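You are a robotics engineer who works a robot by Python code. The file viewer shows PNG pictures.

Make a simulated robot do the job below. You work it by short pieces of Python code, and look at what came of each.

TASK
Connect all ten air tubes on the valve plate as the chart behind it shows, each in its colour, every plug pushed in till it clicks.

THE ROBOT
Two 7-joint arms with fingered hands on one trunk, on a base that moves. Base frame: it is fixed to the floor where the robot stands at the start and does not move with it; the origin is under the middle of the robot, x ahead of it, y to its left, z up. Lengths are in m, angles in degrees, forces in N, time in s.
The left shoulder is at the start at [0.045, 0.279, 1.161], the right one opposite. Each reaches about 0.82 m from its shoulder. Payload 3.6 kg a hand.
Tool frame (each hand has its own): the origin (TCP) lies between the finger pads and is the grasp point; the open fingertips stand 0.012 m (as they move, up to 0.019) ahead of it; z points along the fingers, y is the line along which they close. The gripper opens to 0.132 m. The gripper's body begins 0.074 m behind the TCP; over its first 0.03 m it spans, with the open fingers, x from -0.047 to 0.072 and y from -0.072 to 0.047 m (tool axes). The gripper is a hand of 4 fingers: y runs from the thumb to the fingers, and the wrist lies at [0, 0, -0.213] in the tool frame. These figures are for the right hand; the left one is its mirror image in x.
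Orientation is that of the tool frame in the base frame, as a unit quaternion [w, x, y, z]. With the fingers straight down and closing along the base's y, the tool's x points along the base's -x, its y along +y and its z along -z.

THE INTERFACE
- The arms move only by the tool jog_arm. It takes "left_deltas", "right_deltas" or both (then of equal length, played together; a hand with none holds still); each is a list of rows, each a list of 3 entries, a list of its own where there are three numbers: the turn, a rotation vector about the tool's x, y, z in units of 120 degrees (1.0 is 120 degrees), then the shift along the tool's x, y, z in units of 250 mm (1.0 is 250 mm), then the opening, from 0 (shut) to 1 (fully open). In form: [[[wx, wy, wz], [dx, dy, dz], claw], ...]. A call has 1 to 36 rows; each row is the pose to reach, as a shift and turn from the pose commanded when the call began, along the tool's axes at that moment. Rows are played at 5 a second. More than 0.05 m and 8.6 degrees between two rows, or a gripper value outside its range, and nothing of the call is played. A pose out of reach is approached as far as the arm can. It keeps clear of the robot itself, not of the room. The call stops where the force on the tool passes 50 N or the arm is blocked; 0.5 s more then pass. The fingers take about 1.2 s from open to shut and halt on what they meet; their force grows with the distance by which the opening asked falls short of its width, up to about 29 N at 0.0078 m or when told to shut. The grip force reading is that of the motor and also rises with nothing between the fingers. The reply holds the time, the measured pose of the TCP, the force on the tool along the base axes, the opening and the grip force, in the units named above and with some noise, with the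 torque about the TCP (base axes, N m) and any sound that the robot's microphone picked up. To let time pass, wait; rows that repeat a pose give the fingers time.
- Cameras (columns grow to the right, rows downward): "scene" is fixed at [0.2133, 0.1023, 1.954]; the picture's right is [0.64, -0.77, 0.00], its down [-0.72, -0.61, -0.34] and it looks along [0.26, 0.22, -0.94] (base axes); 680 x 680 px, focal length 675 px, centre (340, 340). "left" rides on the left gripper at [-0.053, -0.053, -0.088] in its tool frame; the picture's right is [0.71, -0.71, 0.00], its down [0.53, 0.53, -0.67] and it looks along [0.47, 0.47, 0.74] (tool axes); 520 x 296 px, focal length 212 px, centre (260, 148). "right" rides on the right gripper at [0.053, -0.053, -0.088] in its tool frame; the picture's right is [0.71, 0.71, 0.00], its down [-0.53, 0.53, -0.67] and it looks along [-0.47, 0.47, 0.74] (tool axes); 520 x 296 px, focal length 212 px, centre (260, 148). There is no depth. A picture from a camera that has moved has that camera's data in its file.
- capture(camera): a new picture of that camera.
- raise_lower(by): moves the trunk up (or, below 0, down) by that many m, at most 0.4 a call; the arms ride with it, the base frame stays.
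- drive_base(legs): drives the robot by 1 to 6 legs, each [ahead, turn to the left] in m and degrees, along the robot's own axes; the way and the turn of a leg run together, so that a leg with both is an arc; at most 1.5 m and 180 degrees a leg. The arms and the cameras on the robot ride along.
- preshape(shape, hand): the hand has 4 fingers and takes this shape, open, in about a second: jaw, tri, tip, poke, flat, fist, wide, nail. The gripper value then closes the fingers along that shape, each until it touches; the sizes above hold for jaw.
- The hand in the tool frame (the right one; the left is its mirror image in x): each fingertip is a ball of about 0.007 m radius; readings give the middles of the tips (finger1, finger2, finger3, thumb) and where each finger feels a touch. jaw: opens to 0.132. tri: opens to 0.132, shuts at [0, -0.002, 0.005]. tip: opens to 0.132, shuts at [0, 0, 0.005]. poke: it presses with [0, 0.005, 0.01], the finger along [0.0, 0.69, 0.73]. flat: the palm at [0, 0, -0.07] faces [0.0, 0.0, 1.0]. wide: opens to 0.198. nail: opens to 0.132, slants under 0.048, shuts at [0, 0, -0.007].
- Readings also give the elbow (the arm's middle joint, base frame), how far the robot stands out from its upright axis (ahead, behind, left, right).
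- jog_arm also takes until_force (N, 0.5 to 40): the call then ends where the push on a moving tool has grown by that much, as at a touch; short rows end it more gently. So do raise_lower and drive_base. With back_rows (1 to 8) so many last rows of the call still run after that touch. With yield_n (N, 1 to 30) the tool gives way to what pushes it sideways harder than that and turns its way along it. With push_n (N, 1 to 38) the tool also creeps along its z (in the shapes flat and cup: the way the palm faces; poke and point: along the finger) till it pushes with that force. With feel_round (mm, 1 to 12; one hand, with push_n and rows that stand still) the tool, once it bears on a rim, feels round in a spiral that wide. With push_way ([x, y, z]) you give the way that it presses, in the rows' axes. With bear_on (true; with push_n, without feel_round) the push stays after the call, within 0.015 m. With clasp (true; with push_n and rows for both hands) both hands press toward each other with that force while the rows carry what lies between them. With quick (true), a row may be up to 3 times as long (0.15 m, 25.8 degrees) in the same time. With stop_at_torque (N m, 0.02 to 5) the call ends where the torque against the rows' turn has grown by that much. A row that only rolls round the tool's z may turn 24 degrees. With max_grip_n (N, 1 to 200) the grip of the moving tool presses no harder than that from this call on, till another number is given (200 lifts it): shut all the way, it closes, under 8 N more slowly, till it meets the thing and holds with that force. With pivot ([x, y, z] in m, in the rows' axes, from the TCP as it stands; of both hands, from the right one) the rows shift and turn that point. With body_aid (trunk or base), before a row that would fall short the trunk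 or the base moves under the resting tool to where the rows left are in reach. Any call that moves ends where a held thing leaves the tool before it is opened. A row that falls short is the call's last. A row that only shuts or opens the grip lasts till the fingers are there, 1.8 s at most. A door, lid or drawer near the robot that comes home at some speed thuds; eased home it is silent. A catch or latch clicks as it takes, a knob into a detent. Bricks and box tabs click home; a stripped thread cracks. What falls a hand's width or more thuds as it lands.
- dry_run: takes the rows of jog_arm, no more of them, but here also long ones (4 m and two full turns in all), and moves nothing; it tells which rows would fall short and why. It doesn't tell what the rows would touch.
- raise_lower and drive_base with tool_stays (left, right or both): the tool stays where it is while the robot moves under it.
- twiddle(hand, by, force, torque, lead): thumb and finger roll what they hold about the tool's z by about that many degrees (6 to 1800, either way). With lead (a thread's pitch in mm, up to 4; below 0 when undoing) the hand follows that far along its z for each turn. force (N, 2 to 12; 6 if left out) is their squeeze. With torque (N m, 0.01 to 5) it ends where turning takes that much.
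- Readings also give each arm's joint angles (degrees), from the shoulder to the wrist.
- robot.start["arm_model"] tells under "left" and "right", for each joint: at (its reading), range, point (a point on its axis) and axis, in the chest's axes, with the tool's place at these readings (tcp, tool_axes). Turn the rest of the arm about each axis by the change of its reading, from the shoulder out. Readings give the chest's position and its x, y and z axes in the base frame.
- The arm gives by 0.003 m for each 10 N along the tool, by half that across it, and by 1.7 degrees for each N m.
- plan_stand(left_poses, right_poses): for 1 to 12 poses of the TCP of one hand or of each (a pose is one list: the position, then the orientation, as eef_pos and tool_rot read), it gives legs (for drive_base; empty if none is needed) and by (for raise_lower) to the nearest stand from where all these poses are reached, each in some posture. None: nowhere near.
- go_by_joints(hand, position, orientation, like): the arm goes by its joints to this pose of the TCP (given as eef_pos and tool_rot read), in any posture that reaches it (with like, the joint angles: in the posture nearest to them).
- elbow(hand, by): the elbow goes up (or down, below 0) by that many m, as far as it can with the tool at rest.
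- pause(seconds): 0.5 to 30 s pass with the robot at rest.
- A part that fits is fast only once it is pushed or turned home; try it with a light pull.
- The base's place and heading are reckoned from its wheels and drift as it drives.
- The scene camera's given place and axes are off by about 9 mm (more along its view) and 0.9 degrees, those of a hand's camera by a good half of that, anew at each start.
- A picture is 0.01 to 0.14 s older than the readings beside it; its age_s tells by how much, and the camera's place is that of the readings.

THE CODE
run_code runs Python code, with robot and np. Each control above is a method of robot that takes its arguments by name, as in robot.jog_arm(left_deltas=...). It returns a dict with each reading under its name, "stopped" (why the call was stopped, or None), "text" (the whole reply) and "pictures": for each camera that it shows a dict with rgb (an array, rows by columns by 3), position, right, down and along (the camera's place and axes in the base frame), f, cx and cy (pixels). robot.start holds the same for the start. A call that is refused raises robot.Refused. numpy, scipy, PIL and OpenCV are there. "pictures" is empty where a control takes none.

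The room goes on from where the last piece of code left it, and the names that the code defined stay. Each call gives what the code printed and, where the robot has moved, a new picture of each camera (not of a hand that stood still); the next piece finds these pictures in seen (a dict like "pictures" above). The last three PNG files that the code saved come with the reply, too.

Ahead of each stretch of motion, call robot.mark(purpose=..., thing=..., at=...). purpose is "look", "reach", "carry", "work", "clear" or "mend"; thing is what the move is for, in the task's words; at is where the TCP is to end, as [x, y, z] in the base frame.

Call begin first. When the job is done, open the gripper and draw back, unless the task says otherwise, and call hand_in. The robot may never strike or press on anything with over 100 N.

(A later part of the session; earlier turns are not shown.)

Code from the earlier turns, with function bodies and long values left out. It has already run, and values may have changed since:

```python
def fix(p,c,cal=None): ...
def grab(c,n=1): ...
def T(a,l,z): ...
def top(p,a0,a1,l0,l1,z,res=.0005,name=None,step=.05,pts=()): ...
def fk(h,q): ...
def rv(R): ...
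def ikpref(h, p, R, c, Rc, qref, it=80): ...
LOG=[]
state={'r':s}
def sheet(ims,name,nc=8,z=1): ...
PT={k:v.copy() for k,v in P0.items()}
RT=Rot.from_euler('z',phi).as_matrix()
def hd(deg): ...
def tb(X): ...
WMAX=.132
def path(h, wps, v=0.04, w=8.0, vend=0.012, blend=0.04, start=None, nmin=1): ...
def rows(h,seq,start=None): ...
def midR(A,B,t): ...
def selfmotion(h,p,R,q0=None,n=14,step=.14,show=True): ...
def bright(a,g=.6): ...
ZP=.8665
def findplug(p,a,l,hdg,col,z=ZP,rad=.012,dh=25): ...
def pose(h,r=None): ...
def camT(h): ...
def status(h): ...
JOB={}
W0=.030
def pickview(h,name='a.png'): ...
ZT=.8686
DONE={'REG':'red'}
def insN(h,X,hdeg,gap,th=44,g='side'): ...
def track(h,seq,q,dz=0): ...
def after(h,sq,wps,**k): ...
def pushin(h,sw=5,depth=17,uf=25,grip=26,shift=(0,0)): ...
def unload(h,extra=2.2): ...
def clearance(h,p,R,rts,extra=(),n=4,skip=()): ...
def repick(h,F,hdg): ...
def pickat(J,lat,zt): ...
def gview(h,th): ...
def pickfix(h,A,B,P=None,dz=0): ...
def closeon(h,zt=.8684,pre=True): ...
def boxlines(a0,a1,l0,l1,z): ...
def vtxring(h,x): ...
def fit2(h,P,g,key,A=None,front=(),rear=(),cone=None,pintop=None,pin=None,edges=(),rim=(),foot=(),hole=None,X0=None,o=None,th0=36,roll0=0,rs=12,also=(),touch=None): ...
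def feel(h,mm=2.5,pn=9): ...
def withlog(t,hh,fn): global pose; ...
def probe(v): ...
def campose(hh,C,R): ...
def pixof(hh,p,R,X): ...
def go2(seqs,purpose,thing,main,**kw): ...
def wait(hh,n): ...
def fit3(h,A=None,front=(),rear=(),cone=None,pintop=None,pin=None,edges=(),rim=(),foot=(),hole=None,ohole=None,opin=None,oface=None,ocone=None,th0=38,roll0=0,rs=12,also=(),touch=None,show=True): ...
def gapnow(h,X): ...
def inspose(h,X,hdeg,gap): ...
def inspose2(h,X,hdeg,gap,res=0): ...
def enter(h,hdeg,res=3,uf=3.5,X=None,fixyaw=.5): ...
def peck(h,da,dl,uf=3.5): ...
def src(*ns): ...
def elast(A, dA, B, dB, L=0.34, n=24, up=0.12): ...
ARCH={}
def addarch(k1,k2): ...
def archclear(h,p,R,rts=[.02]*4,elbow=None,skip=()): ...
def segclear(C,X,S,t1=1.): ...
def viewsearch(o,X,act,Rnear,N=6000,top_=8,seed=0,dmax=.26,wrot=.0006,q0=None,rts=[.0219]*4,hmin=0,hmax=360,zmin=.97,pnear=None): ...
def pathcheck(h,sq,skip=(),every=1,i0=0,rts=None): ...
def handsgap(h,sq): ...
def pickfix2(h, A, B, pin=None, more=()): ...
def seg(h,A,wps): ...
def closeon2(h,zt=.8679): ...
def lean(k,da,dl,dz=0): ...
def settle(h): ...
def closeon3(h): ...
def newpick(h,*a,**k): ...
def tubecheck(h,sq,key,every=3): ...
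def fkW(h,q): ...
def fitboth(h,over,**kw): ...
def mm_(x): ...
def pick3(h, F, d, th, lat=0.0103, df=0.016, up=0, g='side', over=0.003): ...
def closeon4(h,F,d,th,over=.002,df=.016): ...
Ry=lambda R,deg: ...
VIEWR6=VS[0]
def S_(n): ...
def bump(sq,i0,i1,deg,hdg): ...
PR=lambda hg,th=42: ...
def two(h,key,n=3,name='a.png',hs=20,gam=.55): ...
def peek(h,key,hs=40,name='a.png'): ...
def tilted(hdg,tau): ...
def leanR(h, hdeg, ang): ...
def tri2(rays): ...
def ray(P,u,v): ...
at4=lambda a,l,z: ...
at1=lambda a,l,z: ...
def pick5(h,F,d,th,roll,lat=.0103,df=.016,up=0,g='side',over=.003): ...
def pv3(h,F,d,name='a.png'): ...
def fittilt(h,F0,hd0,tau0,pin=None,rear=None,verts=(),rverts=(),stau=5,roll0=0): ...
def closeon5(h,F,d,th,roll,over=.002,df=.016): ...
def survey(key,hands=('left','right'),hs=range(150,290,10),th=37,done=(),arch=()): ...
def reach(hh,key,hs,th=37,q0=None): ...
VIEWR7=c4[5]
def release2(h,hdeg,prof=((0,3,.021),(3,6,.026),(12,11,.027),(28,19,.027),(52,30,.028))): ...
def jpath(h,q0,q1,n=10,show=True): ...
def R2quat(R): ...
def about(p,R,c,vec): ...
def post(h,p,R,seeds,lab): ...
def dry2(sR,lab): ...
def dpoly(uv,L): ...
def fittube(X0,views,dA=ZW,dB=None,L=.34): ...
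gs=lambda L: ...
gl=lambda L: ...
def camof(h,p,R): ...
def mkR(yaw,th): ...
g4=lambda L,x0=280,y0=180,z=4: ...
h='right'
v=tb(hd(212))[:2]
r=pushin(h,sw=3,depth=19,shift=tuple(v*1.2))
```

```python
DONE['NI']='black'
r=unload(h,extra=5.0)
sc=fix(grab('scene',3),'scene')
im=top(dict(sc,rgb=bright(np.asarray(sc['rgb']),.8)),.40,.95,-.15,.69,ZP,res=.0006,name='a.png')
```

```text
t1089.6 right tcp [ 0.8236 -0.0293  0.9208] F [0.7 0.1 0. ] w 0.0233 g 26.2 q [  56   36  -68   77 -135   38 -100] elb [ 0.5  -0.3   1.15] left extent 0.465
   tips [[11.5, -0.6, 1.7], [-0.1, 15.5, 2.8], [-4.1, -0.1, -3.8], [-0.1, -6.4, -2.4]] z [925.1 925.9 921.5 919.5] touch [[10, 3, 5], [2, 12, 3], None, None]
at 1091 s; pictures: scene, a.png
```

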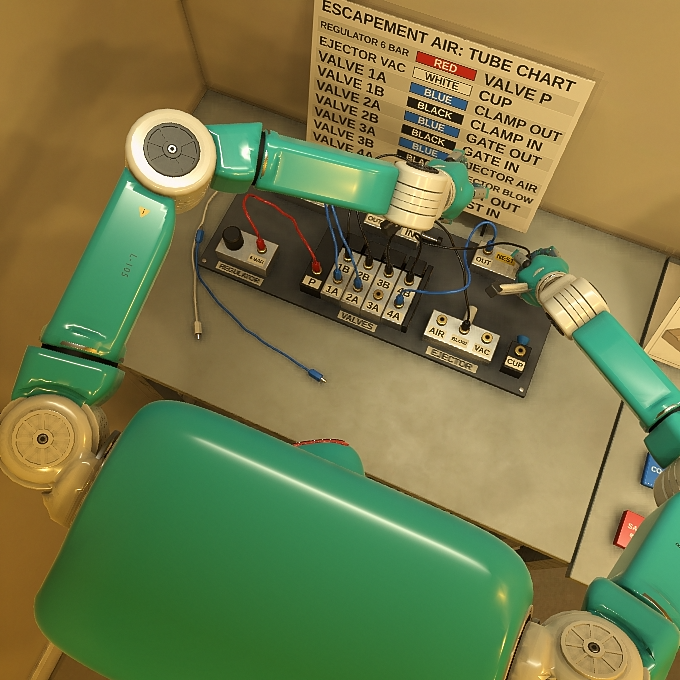

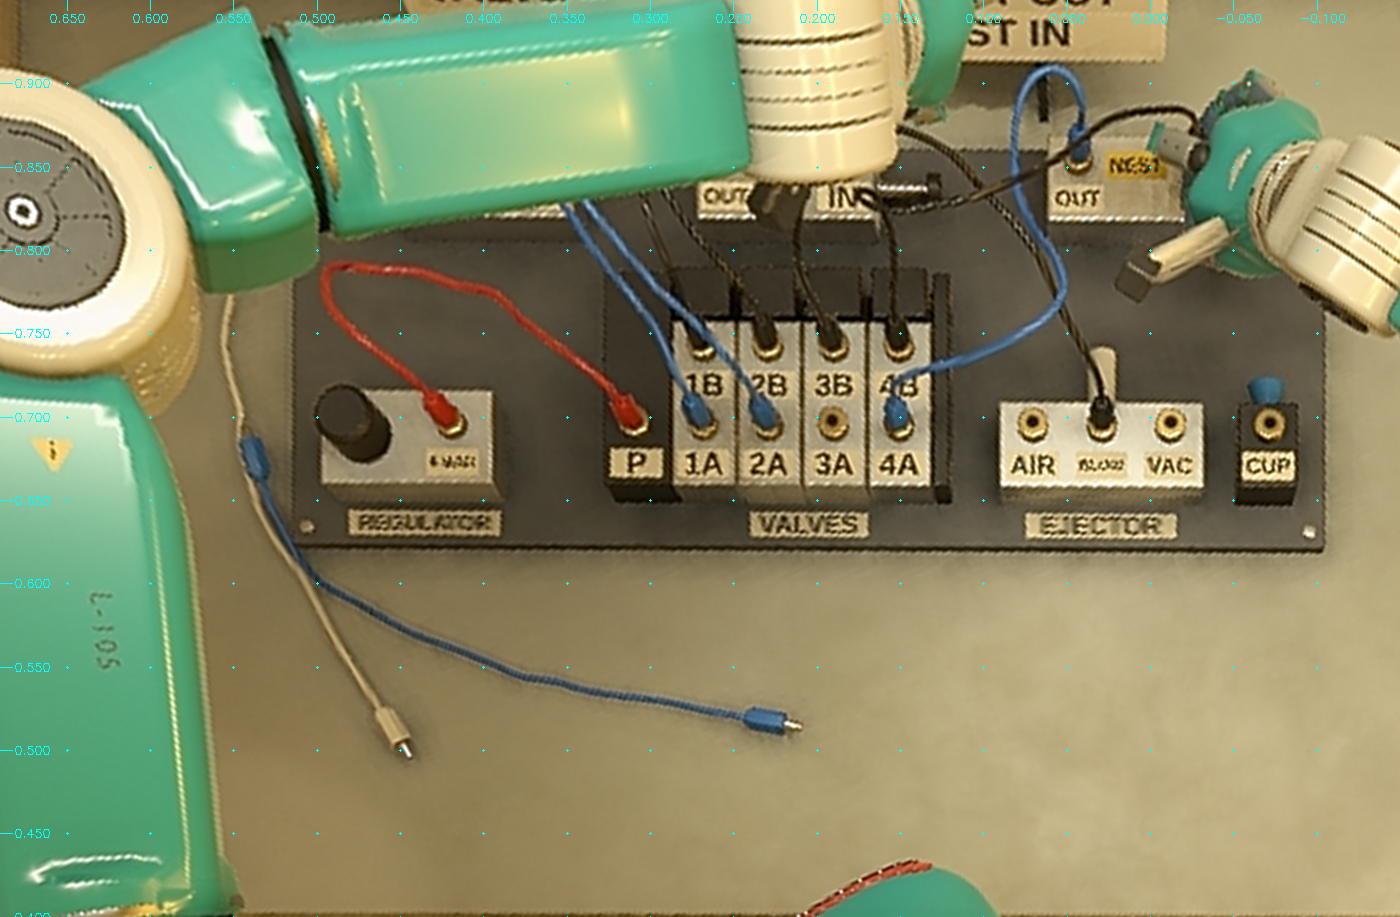

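```python
Fb,hb,v=findplug(sc,.516,.219,263,'blue')
Fw,hw,v2=findplug(sc,.506,.45,210,'white');sheet([v,v2],'a.png',2)
r=state['r'];c_=np.array(r['chest position']);Rc_=np.array(r['chest axes']).T
h='left'
for hg,th in ((263,44),(255,44),(250,44),(255,38)):
    p,R=pick5(h,Fb,tilted(hg,0),th,0,.0125)
    post(h,p,R,[[98,40,-96,100,-121,54,-172],[90,50,-100,110,-60,30,-120],[90,50,-100,110,60,-30,0],[90,50,-100,110,120,-30,-60]],'pick %d %d'%(hg,th))
for a,l,hg,th in ((.50,.10,255,40),(.495,0,250,36),(.49,-.05,245,36)):
    post(h,T(a,l,.89),PR(hg,th),[[90,20,-100,90,-60,30,-120]],'drag %.2f'%l)
for hg in (165,175,185,195):
    p,R=insN(h,PT['AIR'],hg,.008,40);post(h,p,R,[[90,10,-100,90,-140,60,-120]],'AIR %d'%hg)
for i,(t_,r_) in enumerate(LOG):
    if 123<=i<=131:print(i,r_['time_s'],tb(np.array(r_['left_eef_pos'])).round(3),np.round(r_['left_joint angles']),r_['left_width'])
```

```text
plug face [0.5164 0.2199 0.8665] heading 261.0 fit 0.91
plug face [0.5057 0.4492 0.8665] heading 214.0 fit 0.79
pick 263 44 no 0.376
pick 263 44 [34, 56, -67, 112, -90, 42, -10] z1.13 m32 | [54, 59, -93, 112, -77, 24, -14] z1.19 m32 | [73, 55, -117, 111, -37, 9, -46] z1.25 m29
pick 263 44 [65, 58, -107, 112, -62, 15, -24] z1.23 m32 | [65, 58, -107, 112, -62, 15, -24] z1.23 m32 | [73, 55, -118, 111, -35, 9, -48] z1.25 m29
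pick 263 44 no 0.064
pick 255 44 no 0.384
pick 255 44 [38, 55, -69, 107, -82, 47, -21] z1.13 m36 | [53, 57, -89, 108, -70, 33, -26] z1.19 m36 | [74, 53, -117, 107, -30, 18, -56] z1.25 m29
pick 255 44 [53, 57, -89, 108, -70, 33, -26] z1.18 m36 | [56, 57, -93, 108, -66, 30, -28] z1.20 m36 | [74, 53, -117, 107, -31, 18, -55] z1.25 m29
pick 255 44 no 0.1
pick 250 44 no 0.387
pick 250 44 [38, 53, -67, 105, -80, 52, -26] z1.13 m39 | [57, 56, -92, 105, -63, 35, -34] z1.19 m39 | [75, 51, -118, 105, -29, 22, -60] z1.25 m29
pick 250 44 [47, 55, -79, 105, -73, 43, -29] z1.16 m39 | [55, 56, -89, 105, -65, 37, -33] z1.19 m39 | [74, 52, -116, 105, -32, 23, -57] z1.25 m30
pick 250 44 no 0.118
pick 255 38 no 0.371
pick 255 38 [39, 53, -68, 110, -92, 51, -11] z1.13 m33 | [55, 56, -89, 110, -83, 36, -11] z1.19 m33 | [73, 53, -112, 110, -66, 20, -21] z1.25 m33
pick 255 38 [71, 54, -109, 110, -69, 21, -19] z1.24 m33 | [71, 54, -109, 110, -69, 21, -19] z1.24 m33 | [74, 53, -113, 110, -64, 19, -22] z1.25 m33
pick 255 38 no 0.065
drag 0.10 [82, 32, -117, 108, -92, 9, 23] z1.25 m30 | [82, 32, -117, 108, -92, 9, 23] z1.25 m30 | [82, 32, -117, 108, -92, 9, 23] z1.25 m30
drag 0.00 [66, 18, -91, 94, -100, 40, 19] z1.16 m41 | [74, 18, -99, 94, -94, 31, 21] z1.19 m40 | [88, 13, -114, 94, -77, 14, 18] z1.25 m32
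drag -0.05 [65, 9, -86, 83, -96, 46, 10] z1.14 m31 | [76, 8, -98, 83, -83, 34, 10] z1.19 m31 | [89, 4, -113, 83, -56, 19, -3] z1.25 m27
AIR 165 [59, 18, -84, 100, -172, 78, -46] z1.12 m-7 | [72, 18, -96, 100, -165, 75, -31] z1.18 m-1 | [88, 14, -113, 100, -157, 69, -12] z1.26 m6
AIR 175 [61, 13, -85, 96, -171, 86, -39] z1.12 m-6 | [73, 13, -96, 96, -161, 83, -25] z1.18 m2 | [89, 8, -112, 96, -149, 75, -8] z1.25 m14
AIR 185 [63, 7, -85, 90, -168, 93, -32] z1.13 m-4 | [74, 7, -96, 90, -156, 89, -19] z1.18 m7 | [90, 3, -111, 90, -142, 80, -4] z1.25 m22
AIR 195 [65, 2, -85, 82, -165, 99, -25] z1.13 m0 | [76, 2, -95, 82, -151, 94, -14] z1.18 m13 | [91, -2, -110, 82, -134, 84, -1] z1.25 m21
123 673.6 [0.825 0.422 0.921] [  60.   57.  -85.   84. -150.   31.  -62.] 0.016
124 698.8 [0.55  0.584 0.89 ] [  61.   59.  -97.   59.  -70.   94. -128.] 0.0294
125 700.6 [0.554 0.585 0.882] [  60.   57.  -96.   54.  -69.   94. -129.] 0.0293
126 712.6 [0.554 0.585 0.88 ] [  60.   57.  -96.   54.  -69.   94. -128.] 0.0205
127 721.9 [0.455 0.169 0.932] [ 67.  49. -95. 118. -78.  39. -16.] 0.0198
128 736.5 [0.668 0.031 0.936] [  94.   -2. -115.   85. -142.   74.   -4.] 0.0198
129 744.0 [0.669 0.026 0.928] [  88.   -3. -113.   82. -146.   78.   -4.] 0.0198
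130 750.4 [0.668 0.026 0.92 ] [  88.   -3. -112.   81. -144.   76.   -6.] 0.0192
131 751.6 [0.666 0.027 0.922] [  88.   -2. -111.   82. -144.   75.   -6.] 0.019
at 1091 s; pictures: a.png
```

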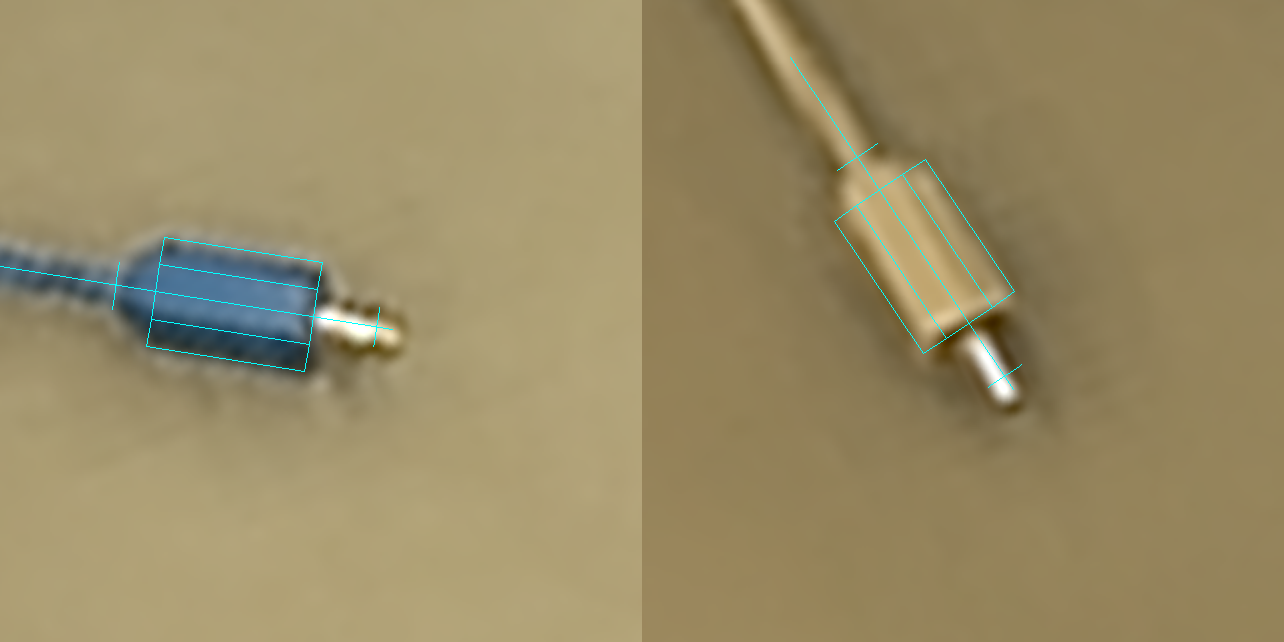

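```python
wp=np.array([[.727,.147,.93],[.73,.148,.965],[.745,.15,.995],[.765,.135,1.02],[.772,.095,1.03],[.785,.05,1.025],[.805,.01,1.005],[.826,-.018,.975],[.834,-.025,.933]])@RT.T
s_=np.r_[0,np.cumsum(np.linalg.norm(np.diff(wp,axis=0),axis=1))];ARCH['B4','NI']=np.stack([np.interp(np.linspace(0,s_[-1],25),s_,wp[:,k]) for k in range(3)],1)
h='left';JOB[h]=dict(h=h,thing='blue tube, first plug for EJECTOR AIR',ztouch=JOB[h].get('ztouch'));print(JOB[h])
J=newpick(h,Fb,261,44,yaw=-5);ph=pickat(J,.0155,ZT+.006);Rh=J['R']
ql=np.array(state['r']['left_joint angles'])
q1,e,P_=ikpref(h,ph+[0,0,.10],Rh,c_,Rc_,np.array([64,62,-88,118,-78,40,-18.]),80);print(q1.round(),e,tb(P_[3]))
out=jpath(h,ql,q1,n=10,show=False)
for t,(p,R,_) in zip(np.linspace(0,1,11),out):
    q=ql+(q1-ql)*t;x,Rr,P,A=fk(h,np.radians(q));el=Rc_@P[3]+c_
    print(q.round(),tb(p).round(3),'z',tb(R[:,2]).round(2),'elb',tb(el).round(2),archclear(h,p,R,[.022]*4,el)[:1],clearance(h,p,R,[.022]*4,n=1))
pA,RA=insN(h,PT['AIR'],182,.008,40);pV,RV=insN(h,PT['VAC'],182,.008,40)
print([tb(x[0]).round(3) for x in (VIEWR6,VIEWR7)])
pr,Rr_=pose('right')
cvA=viewsearch('right',PT['AIR'],(pA,RA),[Rr_,VIEWR6[1]],N=20000,hmin=225,hmax=350,q0=np.array(state['r']['right_joint angles']),dmax=.24,zmin=.93)
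```

```text
{'h': 'left', 'thing': 'blue tube, first plug for EJECTOR AIR', 'ztouch': None}
[ 64.  67. -87. 122. -67.  36. -14.] 1.7281897549421392e-16 [0.4409 0.6155 1.257 ]
[  98.   29.  -96.   83. -121.   54. -171.] [0.813 0.116 1.093] z [ 0.65 -0.15 -0.74] elb [0.55 0.39 1.34] [('B3-BLOW', 33, 'f1.1.0')] [('chart', 41.4, 'f3.1.0')]
[  94.   33.  -95.   87. -115.   52. -156.] [0.789 0.134 1.062] z [ 0.55 -0.19 -0.81] elb [0.55 0.42 1.33] [('B3-BLOW', 6, 'f1.0.0')] [('chart', 64.7, 'f3.1.0')]
[  91.   37.  -94.   91. -110.   50. -140.] [0.761 0.15  1.037] z [ 0.44 -0.23 -0.87] elb [0.55 0.45 1.32] [('B3-BLOW', 0, 'f2.0.0')] [('B4', 87.3, 'f4.0.0')]
[  88.   40.  -93.   95. -105.   48. -124.] [0.731 0.165 1.016] z [ 0.34 -0.28 -0.9 ] elb [0.54 0.47 1.3 ] [('B3-BLOW', 11, 'f3.0.0')] [('B3', 66.3, 'f4.0.0')]
[  84.   44.  -92.   99.  -99.   47. -109.] [0.7   0.178 1.   ] z [ 0.24 -0.33 -0.91] elb [0.53 0.49 1.29] [('A2-GO', 7, 'f3.2.0')] [('B3', 54.6, 'f3.0.0')]
[ 81.  48. -91. 102. -94.  45. -93.] [0.669 0.189 0.989] z [ 0.14 -0.39 -0.91] elb [0.52 0.52 1.28] [('A2-GO', 21, 'f3.1.0')] [('A2', 41.0, 'f3.0.0')]
[ 78.  52. -90. 106. -89.  43. -77.] [0.637 0.2   0.982] z [ 0.06 -0.45 -0.89] elb [0.51 0.54 1.28] [('A2-GO', 15, 'f2.1.8')] [('A2', 40.7, 'f2.0.2')]
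[ 74.  56. -89. 110. -83.  41. -61.] [0.605 0.209 0.979] z [-0.02 -0.51 -0.86] elb [0.49 0.56 1.27] [('A1-CO', 45, 'f2.2.0')] [('A2', 55.8, 'f2.1.0')]
[ 71.  60. -88. 114. -78.  40. -46.] [0.575 0.217 0.979] z [-0.08 -0.57 -0.82] elb [0.48 0.58 1.26] [('A2-GO', 63, 'f1.2.0')] [('A2', 76.3, 'f1.1.0')]
[ 68.  64. -88. 118. -73.  38. -30.] [0.546 0.225 0.983] z [-0.13 -0.62 -0.77] elb [0.46 0.6  1.26] [('A1-CO', 82, 'cam')] [('A1', 95.2, 'f1.2.0')]
[ 64.  67. -87. 122. -67.  36. -14.] [0.518 0.232 0.989] z [-0.17 -0.67 -0.72] elb [0.44 0.62 1.26] [('REG-P', 78, 'cam')] [('table', 107.4, 'f1.0.0')]
[array([ 0.711, -0.097,  0.947]), array([0.777, 0.008, 0.96 ])]
0 cost 0.156 az 314 el 41 d 0.194 rot 8 [65. 67.] tcp [ 0.694 -0.05   0.961] z [-0.18 -0.01 -0.98] ('CUP', 45.4, 'f1.0.0') ('B4-NI', 40, 'cam') [ 68  31 -66  72 -98  93  -3] [ 0.53 -0.26  1.2 ]
1 cost 0.160 az 313 el 41 d 0.203 rot 13 [67. 27.] tcp [ 0.69  -0.056  0.976] z [-0.29  0.03 -0.96] ('CUP', 55.5, 'f1.0.0') ('B4-NI', 46, 'cam') [ 70  31 -66  67 -91  96  -9] [ 0.54 -0.26  1.21]
2 cost 0.162 az 321 el 43 d 0.189 rot 25 [52. 78.] tcp [ 0.723 -0.047  0.944] z [ 0.02  0.07 -1.  ] ('ejector', 35.7, 'f3.0.0') ('B4-NI', 27, 'cam') [  65   33  -66   76 -106   82  -19] [ 0.53 -0.27  1.19]
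3 cost 0.165 az 321 el 46 d 0.188 rot 34 [46. 61.] tcp [ 0.728 -0.046  0.945] z [ 0.08  0.11 -0.99] ('cup', 35.5, 'f3.0.0') ('B4-NI', 30, 'cam') [  64   35  -66   79 -107   78  -26] [ 0.52 -0.29  1.19]
4 cost 0.168 az 324 el 40 d 0.207 rot 6 [62. 95.] tcp [ 0.721 -0.051  0.969] z [-0.17 -0.12 -0.98] ('CUP', 59.4, 'f3.0.0') ('B4-NI', 31, 'cam') [  72   24  -67   60 -102   97  -10] [ 0.54 -0.22  1.21]
5 cost 0.173 az 300 el 33 d 0.229 rot 16 [26. 74.] tcp [ 0.697 -0.095  0.949] z [-0.07  0.14 -0.99] ('CUP', 34.3, 'f3.0.0') ('B4-NI', 88, 'cam') [ 61  42 -63  82 -98  82  -4] [ 0.51 -0.32  1.19]
6 cost 0.184 az 311 el 34 d 0.232 rot 17 [73. 45.] tcp [ 0.707 -0.078  0.978] z [-0.32  0.11 -0.94] ('CUP', 65.0, 'f1.0.0') ('B4-NI', 66, 'cam') [ 70  32 -65  59 -86  95 -14] [ 0.54 -0.26  1.21]
7 cost 0.189 az 316 el 39 d 0.235 rot 32 [28. 84.] tcp [ 0.756 -0.079  0.955] z [ 0.1   0.17 -0.98] ('CUP', 55.4, 'f3.0.8') ('B4-NI', 52, 'f4.2.0') [  65   39  -65   75 -102   74  -29] [ 0.52 -0.3   1.2 ]
83 candidates {'B4-NI': 2, 'chart': 1, 'ik': 1}
at 1091 s; pictures: none, as the robot has not moved
```

```python
h='left'
Rs=[o[1] for o in out]
wps=[(T(.765,.125,1.11),Rs[2],None),(T(.695,.14,1.095),Rs[4],None),(T(.62,.16,1.04),Rs[6],None),(T(.55,.20,.965),Rs[8],None),(ph+[0,0,.025],Rh,W0),(ph,Rh,W0)]
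sqL=path(h,wps,v=.04,w=8)
Q,E,EL,M=track(h,sqL,ql)
for i in range(0,len(sqL),2):print(i,tb(sqL[i][0]).round(3),Q[i].round(),E[i].round(4),EL[i].round(2),archclear(h,*sqL[i][:2],[.021]*4,T(*EL[i]))[:1])
pathcheck(h,sqL)
pv_,Rv_=cvA[1]
sq0=release2('right',212);R0=sq0[0][1]
sqR=after('right',sq0,[(T(.745,-.085,.985),midR(R0,Rv_,.3),.03),(pv_+T(.005,-.02,.012),midR(R0,Rv_,.85),.03),(pv_,Rv_,.03)])
pathcheck('right',sqR,skip=('NI',),i0=3)
Q,E,EL,M=track('right',sqR,np.array(state['r']['right_joint angles']))
for i in range(0,len(sqR),2):print(i,tb(sqR[i][0]).round(3),Q[i].round(),E[i].round(4),EL[i].round(2),archclear('right',*sqR[i][:2],[.021]*4,T(*EL[i]))[:1])
n=max(len(sqL),len(sqR));sR=sqR+[sqR[-1]]*(n-len(sqR));sL=sqL+[sqL[-1]]*(n-len(sqL))
print(robot.dry_run(right_deltas=rows('right',sR),left_deltas=rows('left',sL))['text'][:300])
```

```text
0 [0.808 0.117 1.092] [  98.   29.  -96.   83. -118.   54. -168.] 0.0 [0.55 0.4  1.34] [('B3-BLOW', 34, 'f1.1.0')]
2 [0.792 0.12  1.099] [ 100.   31.  -96.   85. -110.   54. -159.] 0.0 [0.55 0.4  1.36] [('B3-BLOW', 44, 'f1.0.0')]
4 [0.775 0.123 1.106] [ 101.   34.  -95.   87. -102.   53. -149.] 0.0 [0.55 0.41 1.37] [('B3-BLOW', 50, 'f4.0.0')]
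6 [0.754 0.127 1.108] [ 101.   37.  -94.   90.  -96.   53. -138.] 0.0 [0.54 0.43 1.37] [('B3-BLOW', 60, 'f4.0.0')]
8 [0.729 0.133 1.102] [ 101.   39.  -94.   94.  -91.   52. -125.] 0.0 [0.54 0.44 1.37] [('B3-BLOW', 65, 'f3.0.0')]
10 [0.704 0.138 1.097] [ 100.   42.  -94.   98.  -87.   51. -112.] 0.0 [0.53 0.46 1.37] [('B3-BLOW', 73, 'f2.0.0')]
12 [0.678 0.144 1.083] [ 97.  45. -94. 102. -85.  49. -98.] 0.0 [0.53 0.47 1.36] [('B3-BLOW', 82, 'f2.0.8')]
14 [0.652 0.152 1.063] [ 94.  47. -94. 106. -84.  47. -85.] 0.0 [0.53 0.49 1.35] [('B4-NI', 87, 'f2.1.0')]
16 [0.625 0.159 1.044] [ 91.  50. -94. 110. -84.  43. -71.] 0.0 [0.52 0.51 1.33] [('A2-GO', 77, 'f2.2.0')]
18 [0.6   0.171 1.019] [ 86.  52. -95. 113. -85.  40. -58.] 0.0 [0.51 0.53 1.31] [('A2-GO', 69, 'f2.2.0')]
20 [0.576 0.185 0.993] [ 81.  55. -95. 116. -85.  37. -47.] 0.0 [0.5  0.55 1.29] [('A2-GO', 84, 'f2.2.0')]
22 [0.552 0.199 0.967] [ 75.  57. -96. 118. -85.  33. -38.] 0.0 [0.49 0.57 1.27] [('A2-GO', 84, 'f1.2.0')]
24 [0.539 0.211 0.948] [ 70.  58. -96. 116. -79.  32. -32.] 0.0 [0.48 0.58 1.25] [('A2-GO', 83, 'cam')]
26 [0.528 0.221 0.93 ] [ 66.  60. -96. 115. -72.  30. -28.] 0.0 [0.47 0.59 1.24] [('A1-CO', 63, 'cam')]
28 [0.52  0.229 0.917] [ 62.  61. -96. 113. -67.  29. -25.] 0.0 [0.46 0.59 1.23] [('A1-CO', 56, 'cam')]
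30 [0.518 0.232 0.889] [ 59.  58. -96. 109. -65.  28. -27.] 0.0 [0.45 0.59 1.21] [('A1-CO', 55, 'cam')]
left 31 rows; err 0.0000 margin 3 elbow l 0.40..0.59 [(7.4, 'table', 'f1.0.0', 30), (33, 'B3-BLOW', 'f1.1.0', 0), (39, 'B4-NI', 'f1.1.0', 0), (45.7, 'chart', 'f3.1.0', 0), (49.2, 'valve', 'cam', 30), (52.9, 'A1', 'cam', 30)]
right 23 rows; err 0.0000 margin 20 elbow l -0.35..-0.26 [(17, 'B4-NI', 'f1.0.0', 3), (21.5, 'nest', 'f4.0.0', 3), (41, 'B3-BLOW', 'cam', 3), (50.7, 'plate', 'f3.0.0', 3), (51.9, 'CUP', 'f4.2.0', 4), (52.5, 'cup', 'f4.2.0', 4)]
0 [ 0.824 -0.029  0.924] [  57.   36.  -68.   77. -135.   38. -100.] 0.0 [ 0.5  -0.3   1.15] [('B4-NI', 5, 'f2.0.0')]
2 [ 0.813 -0.036  0.932] [  56.   39.  -68.   81. -136.   40.  -98.] 0.0 [ 0.5  -0.31  1.15] [('B4-NI', 7, 'f1.0.0')]
4 [ 0.78  -0.057  0.951] [  53.   46.  -66.   94. -139.   44.  -93.] 0.0 [ 0.48 -0.35  1.16] [('B4-NI', 36, 'f1.1.0')]
6 [ 0.769 -0.066  0.962] [  55.   47.  -66.   98. -138.   54.  -82.] 0.0 [ 0.48 -0.35  1.17] [('B4-NI', 43, 'f1.1.0')]
8 [ 0.754 -0.078  0.976] [  59.   47.  -66.  100. -133.   65.  -69.] 0.0 [ 0.49 -0.35  1.19] [('B4-NI', 58, 'f1.1.0')]
10 [ 0.74  -0.084  0.985] [  62.   46.  -66.   99. -127.   75.  -57.] 0.0 [ 0.5  -0.34  1.2 ] [('B4-NI', 71, 'f1.1.0')]
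12 [ 0.729 -0.082  0.986] [  65.   43.  -66.   95. -120.   82.  -46.] 0.0 [ 0.51 -0.32  1.21] [('B4-NI', 76, 'cam')]
14 [ 0.717 -0.08   0.987] [  67.   40.  -66.   90. -112.   87.  -36.] 0.0 [ 0.52 -0.3   1.21] [('B4-NI', 69, 'cam')]
16 [ 0.706 -0.078  0.987] [  69.   38.  -66.   84. -105.   92.  -26.] 0.0 [ 0.53 -0.29  1.22] [('B4-NI', 65, 'cam')]
18 [ 0.695 -0.074  0.987] [ 70.  36. -66.  78. -97.  94. -18.] 0.0 [ 0.53 -0.28  1.22] [('B4-NI', 62, 'cam')]
20 [ 0.692 -0.063  0.98 ] [ 71.  33. -67.  71. -92.  95. -12.] 0.0 [ 0.54 -0.26  1.21] [('B4-NI', 52, 'cam')]
22 [ 0.69  -0.056  0.976] [ 71.  31. -68.  67. -89.  95.  -9.] 0.0 [ 0.54 -0.26  1.21] [('B4-NI', 46, 'cam')]
left hand would fall short: row 24, 25, 26, 27, 28, 29, 30, 31 (row 24: joint 5 at its end (1 is at the shoulder); short by 0.007 m and 174.0 degrees; another posture of the arm reaches the last pose; with body_aid the robot looks for a place from which the rows are in reach)
left fingertips at the
at 1094 s; pictures: scene
```

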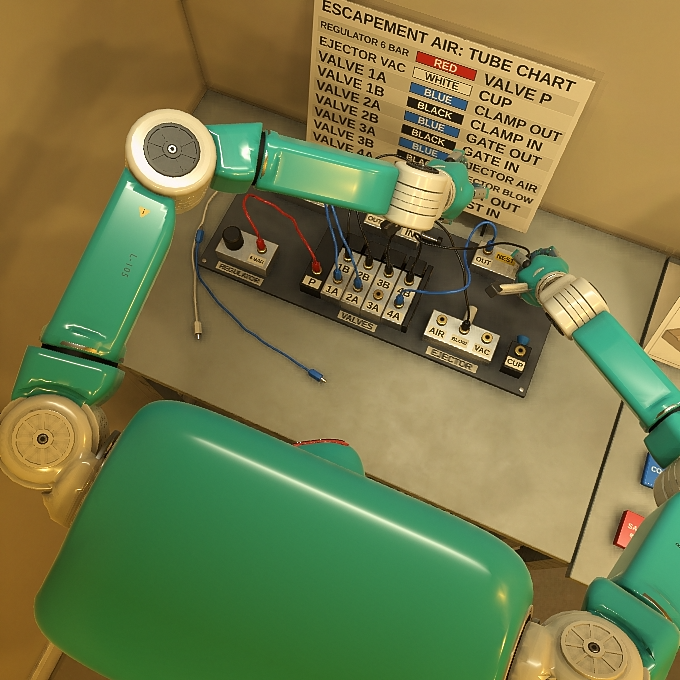

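```python
for yaw in (-5,-11):
    J=newpick(h,Fb,261,44,yaw=yaw);ph=pickat(J,.0155,ZT+.006);Rh=J['R']
    q,e,P_=ikpref(h,ph,Rh,c_,Rc_,np.array([54,59,-93,112,-77,24,-14.]),80)
    o=selfmotion(h,ph,Rh,q,n=10,show=False)
    for a,b,m in o[::2]:print(yaw,a.round(),np.round(b,3),round(m))
def tryL(wps,lab):
    sq=path(h,wps,v=.04,w=8);Q,E,EL,M=track(h,sq,ql)
    k=sq if len(sq)<=36 else [sq[int(round(i))] for i in np.linspace(0,len(sq)-1,36)]
    print(lab,len(sq),'min q6 %.0f'%Q[:,5].min(),'elb l %.3f'%EL[:,1].max(),robot.dry_run(left_deltas=rows(h,k))['text'][:150].split('\n')[0]);return sq
for yaw in (-5,-11):
    J=newpick(h,Fb,261,44,yaw=yaw);ph=pickat(J,.0155,ZT+.006);Rh=J['R']
    for hg,th in ((200,20),(215,30),(225,38)):
        Rm=PR(hg,th)
        wps=[(T(.74,.13,1.11),midR(pose(h)[1],Rm,.3),None),(T(.62,.16,1.05),midR(pose(h)[1],Rm,.75),None),(T(.535,.20,.955),Rm,None),(ph+[0,0,.018],midR(Rm,Rh,.8),W0),(ph,Rh,W0)]
        tryL(wps,(yaw,hg,th))
```

```text
-5 [  79.   52. -123.  109.  -17.   15.  -67.] [0.503 0.548 1.269] 24
-5 [  76.   54. -119.  109.  -28.   16.  -57.] [0.496 0.556 1.26 ] 28
-5 [  73.   55. -114.  109.  -40.   18.  -47.] [0.488 0.566 1.25 ] 33
-5 [  68.   57. -108.  109.  -50.   21.  -38.] [0.478 0.576 1.236] 35
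-5 [  63.   58. -101.  109.  -60.   25.  -31.] [0.464 0.586 1.219] 35
-5 [ 52.  59. -87. 109. -72.  34. -23.] [0.439 0.598 1.186] 35
-5 [ 45.  58. -77. 109. -78.  40. -20.] [0.42  0.603 1.161] 35
-5 [ 37.  56. -67. 109. -84.  47. -19.] [0.4   0.603 1.133] 35
-5 [ 29.  52. -56. 109. -89.  55. -18.] [0.378 0.597 1.104] 35
-5 [ 23.  47. -47. 109. -93.  63. -18.] [0.356 0.584 1.074] 35
-11 [  81.   50. -125.  106.  -13.   20.  -73.] [0.512 0.534 1.275] 22
-11 [  78.   52. -120.  106.  -24.   21.  -63.] [0.504 0.545 1.264] 27
-11 [  74.   53. -115.  106.  -35.   23.  -54.] [0.495 0.556 1.252] 32
-11 [  69.   55. -108.  106.  -46.   26.  -46.] [0.484 0.567 1.237] 38
-11 [  64.   56. -101.  106.  -55.   31.  -39.] [0.471 0.578 1.219] 38
-11 [ 53.  57. -87. 107. -68.  39. -31.] [0.447 0.591 1.185] 37
-11 [ 46.  56. -77. 106. -74.  45. -28.] [0.428 0.595 1.159] 38
-11 [ 38.  54. -66. 106. -80.  52. -25.] [0.408 0.595 1.131] 38
-11 [ 31.  50. -56. 106. -86.  60. -24.] [0.388 0.589 1.102] 38
-11 [ 25.  46. -46. 106. -91.  68. -24.] [0.367 0.576 1.073] 38
(-5, 200, 20) 30 min q6 29 elb l 0.593 left hand would fall short: row 24, 25, 26, 27, 28, 29, 30 (row 24: the arm would meet the robot's body; short by 0.005 m and 173.0 degrees; another p
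(-5, 215, 30) 30 min q6 29 elb l 0.593 left hand would fall short: row 24, 25, 26, 27, 28, 29, 30 (row 24: the arm would meet the robot's body; short by 0.007 m and 169.0 degrees; another p
(-5, 225, 38) 28 min q6 -91 elb l 0.523 left hand would fall short: row 9, 10, 11, 12, 13, 14, 15, 16, 17, 18, 19, 20, 21, 22, 23, 24, 25, 26, 27, 28 (row 9: joint 5, 7 at its end (1 is at t
(-11, 200, 20) 29 min q6 34 elb l 0.585 left hand would fall short: row 24, 25, 26, 27, 28, 29 (row 24: the arm would meet the robot's body; short by 0.005 m and 172.0 degrees; another postu
(-11, 215, 30) 29 min q6 34 elb l 0.585 left hand would fall short: row 24, 25, 26, 27, 28, 29 (row 24: the arm would meet the robot's body; short by 0.007 m and 169.0 degrees; another postu
(-11, 225, 38) 27 min q6 -92 elb l 0.520 left hand would fall short: row 9, 10, 11, 12, 13, 14, 15, 16, 17, 18, 19, 20, 21, 22, 23, 24, 25, 26, 27 (row 9: joint 5, 7 at its end (1 is at the s
at 1098 s; pictures: scene
```

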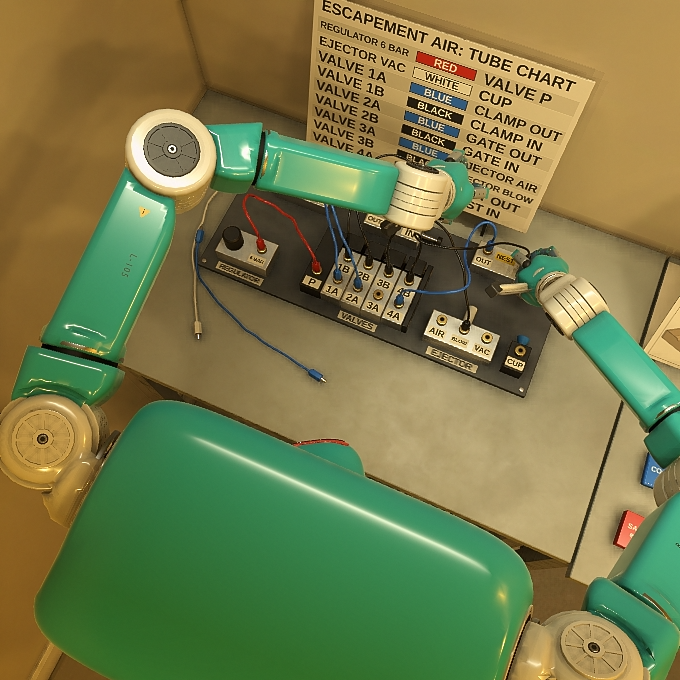

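```python
def rows(h,seq,start=None):
    p0,R0=start or pose(h);o=[];prev=np.zeros(3)
    for p,R,wd in seq:
        v=rv(R0.T@R);n_=np.linalg.norm(v)
        if n_>1:
            v2=v*(1-2*np.pi/n_)
            if np.linalg.norm(v2-prev)<np.linalg.norm(v-prev):v=v2
        prev=v;o.append([[float(x) for x in np.degrees(v)/120],[float(x) for x in R0.T@(p-p0)/.25],float(np.clip(wd/WMAX,0,1))])
    return o
res_={}
for yaw in (-5,-9):
    J=newpick(h,Fb,261,44,yaw=yaw);ph=pickat(J,.0155,ZT+.006);Rh=J['R']
    wps=[(T(.765,.125,1.11),Rs[2],None),(T(.695,.14,1.095),Rs[4],None),(T(.62,.16,1.04),Rs[6],None),(T(.55,.20,.965),midR(Rs[6],Rh,.55),None),(ph+[0,0,.025],midR(Rs[6],Rh,.95),W0),(ph,Rh,W0)]
    res_[yaw,0]=tryL(wps,yaw)
    Rm=PR(215,30)
    wps=[(T(.74,.13,1.11),midR(pose(h)[1],Rm,.3),None),(T(.62,.16,1.05),midR(pose(h)[1],Rm,.75),None),(T(.535,.20,.955),Rm,None),(ph+[0,0,.018],midR(Rm,Rh,.8),W0),(ph,Rh,W0)]
    res_[yaw,1]=tryL(wps,yaw);pathcheck(h,res_[yaw,1])
```

```text
-5 31 min q6 28 elb l 0.593 every row is in reach
-5 30 min q6 29 elb l 0.593 every row is in reach
left 30 rows; err 0.0000 margin 5 elbow l 0.34..0.59 [(7.4, 'table', 'f1.0.0', 29), (32, 'B3-BLOW', 'f1.1.0', 0), (38, 'B4-NI', 'f1.1.0', 0), (47.7, 'chart', 'f3.1.0', 0), (49.2, 'valve', 'cam', 29), (52, 'A1-CO', 'cam', 27)]
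-9 30 min q6 32 elb l 0.589 every row is in reach
-9 29 min q6 33 elb l 0.588 every row is in reach
left 29 rows; err 0.0000 margin 5 elbow l 0.34..0.59 [(7.4, 'table', 'f1.0.0', 28), (32, 'B3-BLOW', 'f1.1.0', 0), (38, 'B4-NI', 'f1.1.0', 0), (47.8, 'valve', 'cam', 28), (47.9, 'chart', 'f3.1.0', 0), (49.6, 'A1', 'cam', 28)]
at 1102 s; pictures: scene
```

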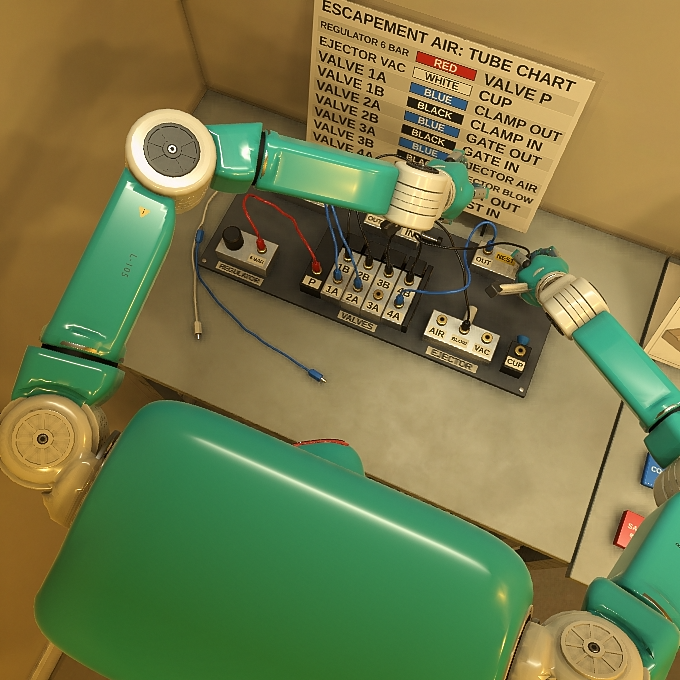

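```python
J=newpick(h,Fb,261,44,yaw=-6);ph=pickat(J,.0155,ZT+.006);Rh=J['R'];Rm=PR(218,31)
wps=[(T(.74,.13,1.11),midR(pose(h)[1],Rm,.3),None),(T(.62,.16,1.05),midR(pose(h)[1],Rm,.75),None),(T(.535,.20,.955),Rm,None),(ph+[0,0,.018],midR(Rm,Rh,.8),W0),(ph,Rh,W0)]
sqL=tryL(wps,'')
r=go2({'left':sqL,'right':sqR},'reach','blue tube, first plug for EJECTOR AIR','left',max_grip_n=7)
status('right')
if r:pickview(h)
```

```text
30 min q6 30 elb l 0.592 every row is in reach
left rows 30 err 0.0 margins [64. 43. 51. 35. 45. 27.  5.] elbow l 0.335 0.592
right rows 30 err 0.0 margins [98. 54. 77. 44. 25. 20. 72.] elbow l -0.353 -0.256
hands apart 0.081
t1111.3 left tcp [0.5188 0.2321 0.8884] F [-0.2  0.2 -0.6] w 0.03 g 0.0 q [ 48  58 -81 109 -75  38 -23] elb [0.43 0.6  1.17] left extent 0.67
   tips [[-22.0, -0.6, 5.2], [-0.1, 20.5, 5.9], [21.4, 0.8, 5.0], [0.1, -20.7, 4.7]] z [874.1 874.  895.  895.3] touch []
t1111.3 right tcp [ 0.6888 -0.0577  0.9746] F [-0.7 -0.1 -0.2] w 0.0289 g 0.1 q [ 66  29 -58  68 -97 101  -9] elb [ 0.53 -0.25  1.19] left extent 0.67
   tips [[22.6, 0.0, 5.6], [0.1, 21.2, 6.2], [-21.3, 0.1, 4.7], [-0.1, -21.0, 5.1]] z [963.5 971.5 975.6 967. ] touch []
at 1111 s; pictures: scene, right, left, a.png
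```

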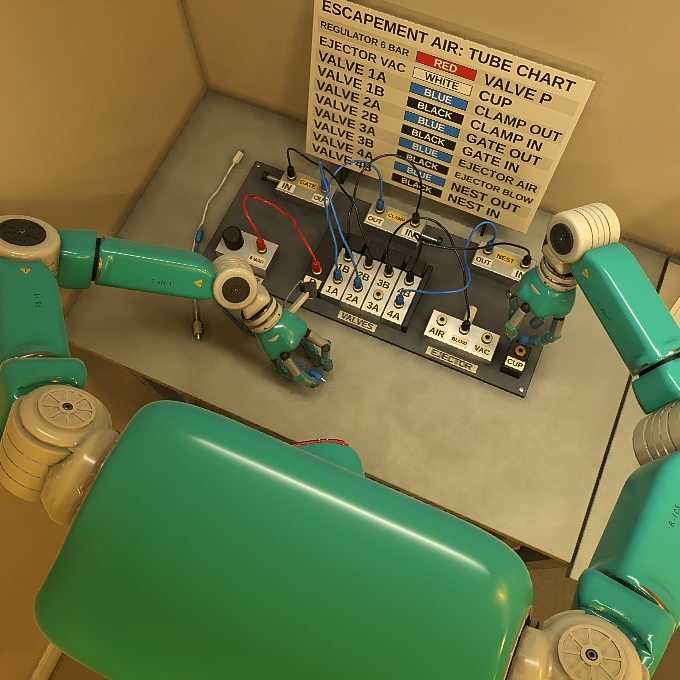

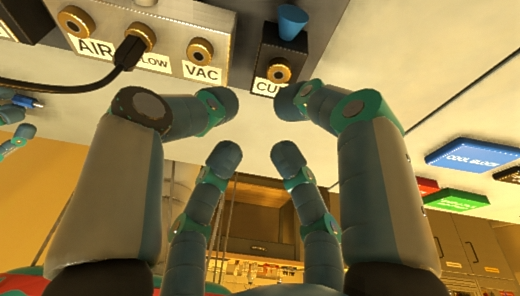

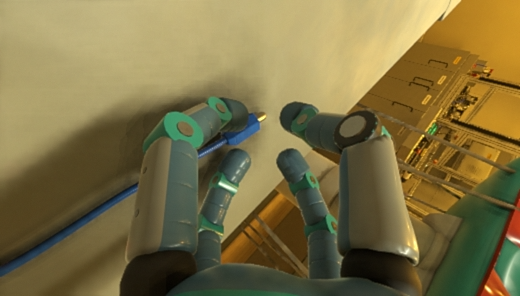

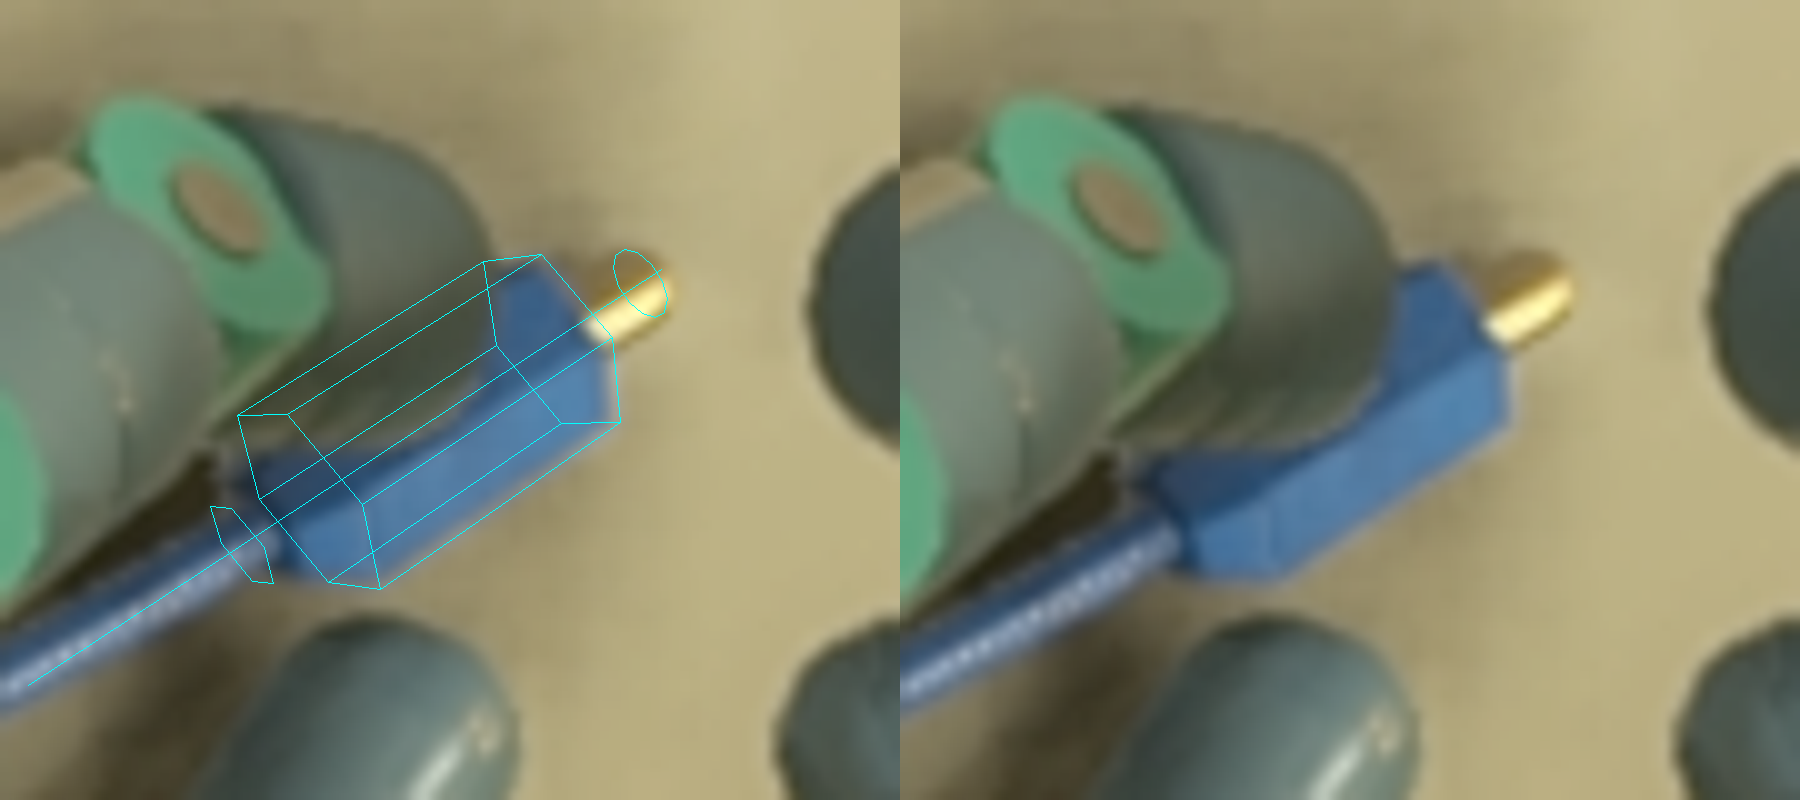

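```python
F,hg=pickfix(h,(382,580),(610,426));print(tb(F),hg)
J['df']=.0155
J=repick(h,F,hg);print(J['hdg'],J['yaw'])
settle(h)
```

```text
axial -0.4 far -0.0 yaw -1.9 [-0.3  0.1  0.4 -0.  -0. ]
[0.5165 0.2202 0.8665] 259.13700286704415
259.13700286704415 -4.137002867044146
  >> stopped in row 7 (left hand): the force on the tool changed by as much as was asked; the commanded pose now lies on the row's line, as far along as the tool got
t1113.1 left tcp [0.5169 0.2318 0.881 ] F [0.7 0.9 2.1] w 0.0299 g 0.1 q [ 47  57 -81 108 -76  38 -23] elb [0.43 0.6  1.17] left extent 0.669
   tips [[-20.9, -0.6, 5.4], [-0.1, 20.5, 5.9], [21.4, 0.8, 5.0], [0.1, -20.7, 4.7]] z [867.3 866.6 887.4 887.9] touch [[-26, 4, 9], [-4, 26, 9], None, None]
tip z at touch 0.8672
at 1113 s; pictures: scene, left, a.png
```

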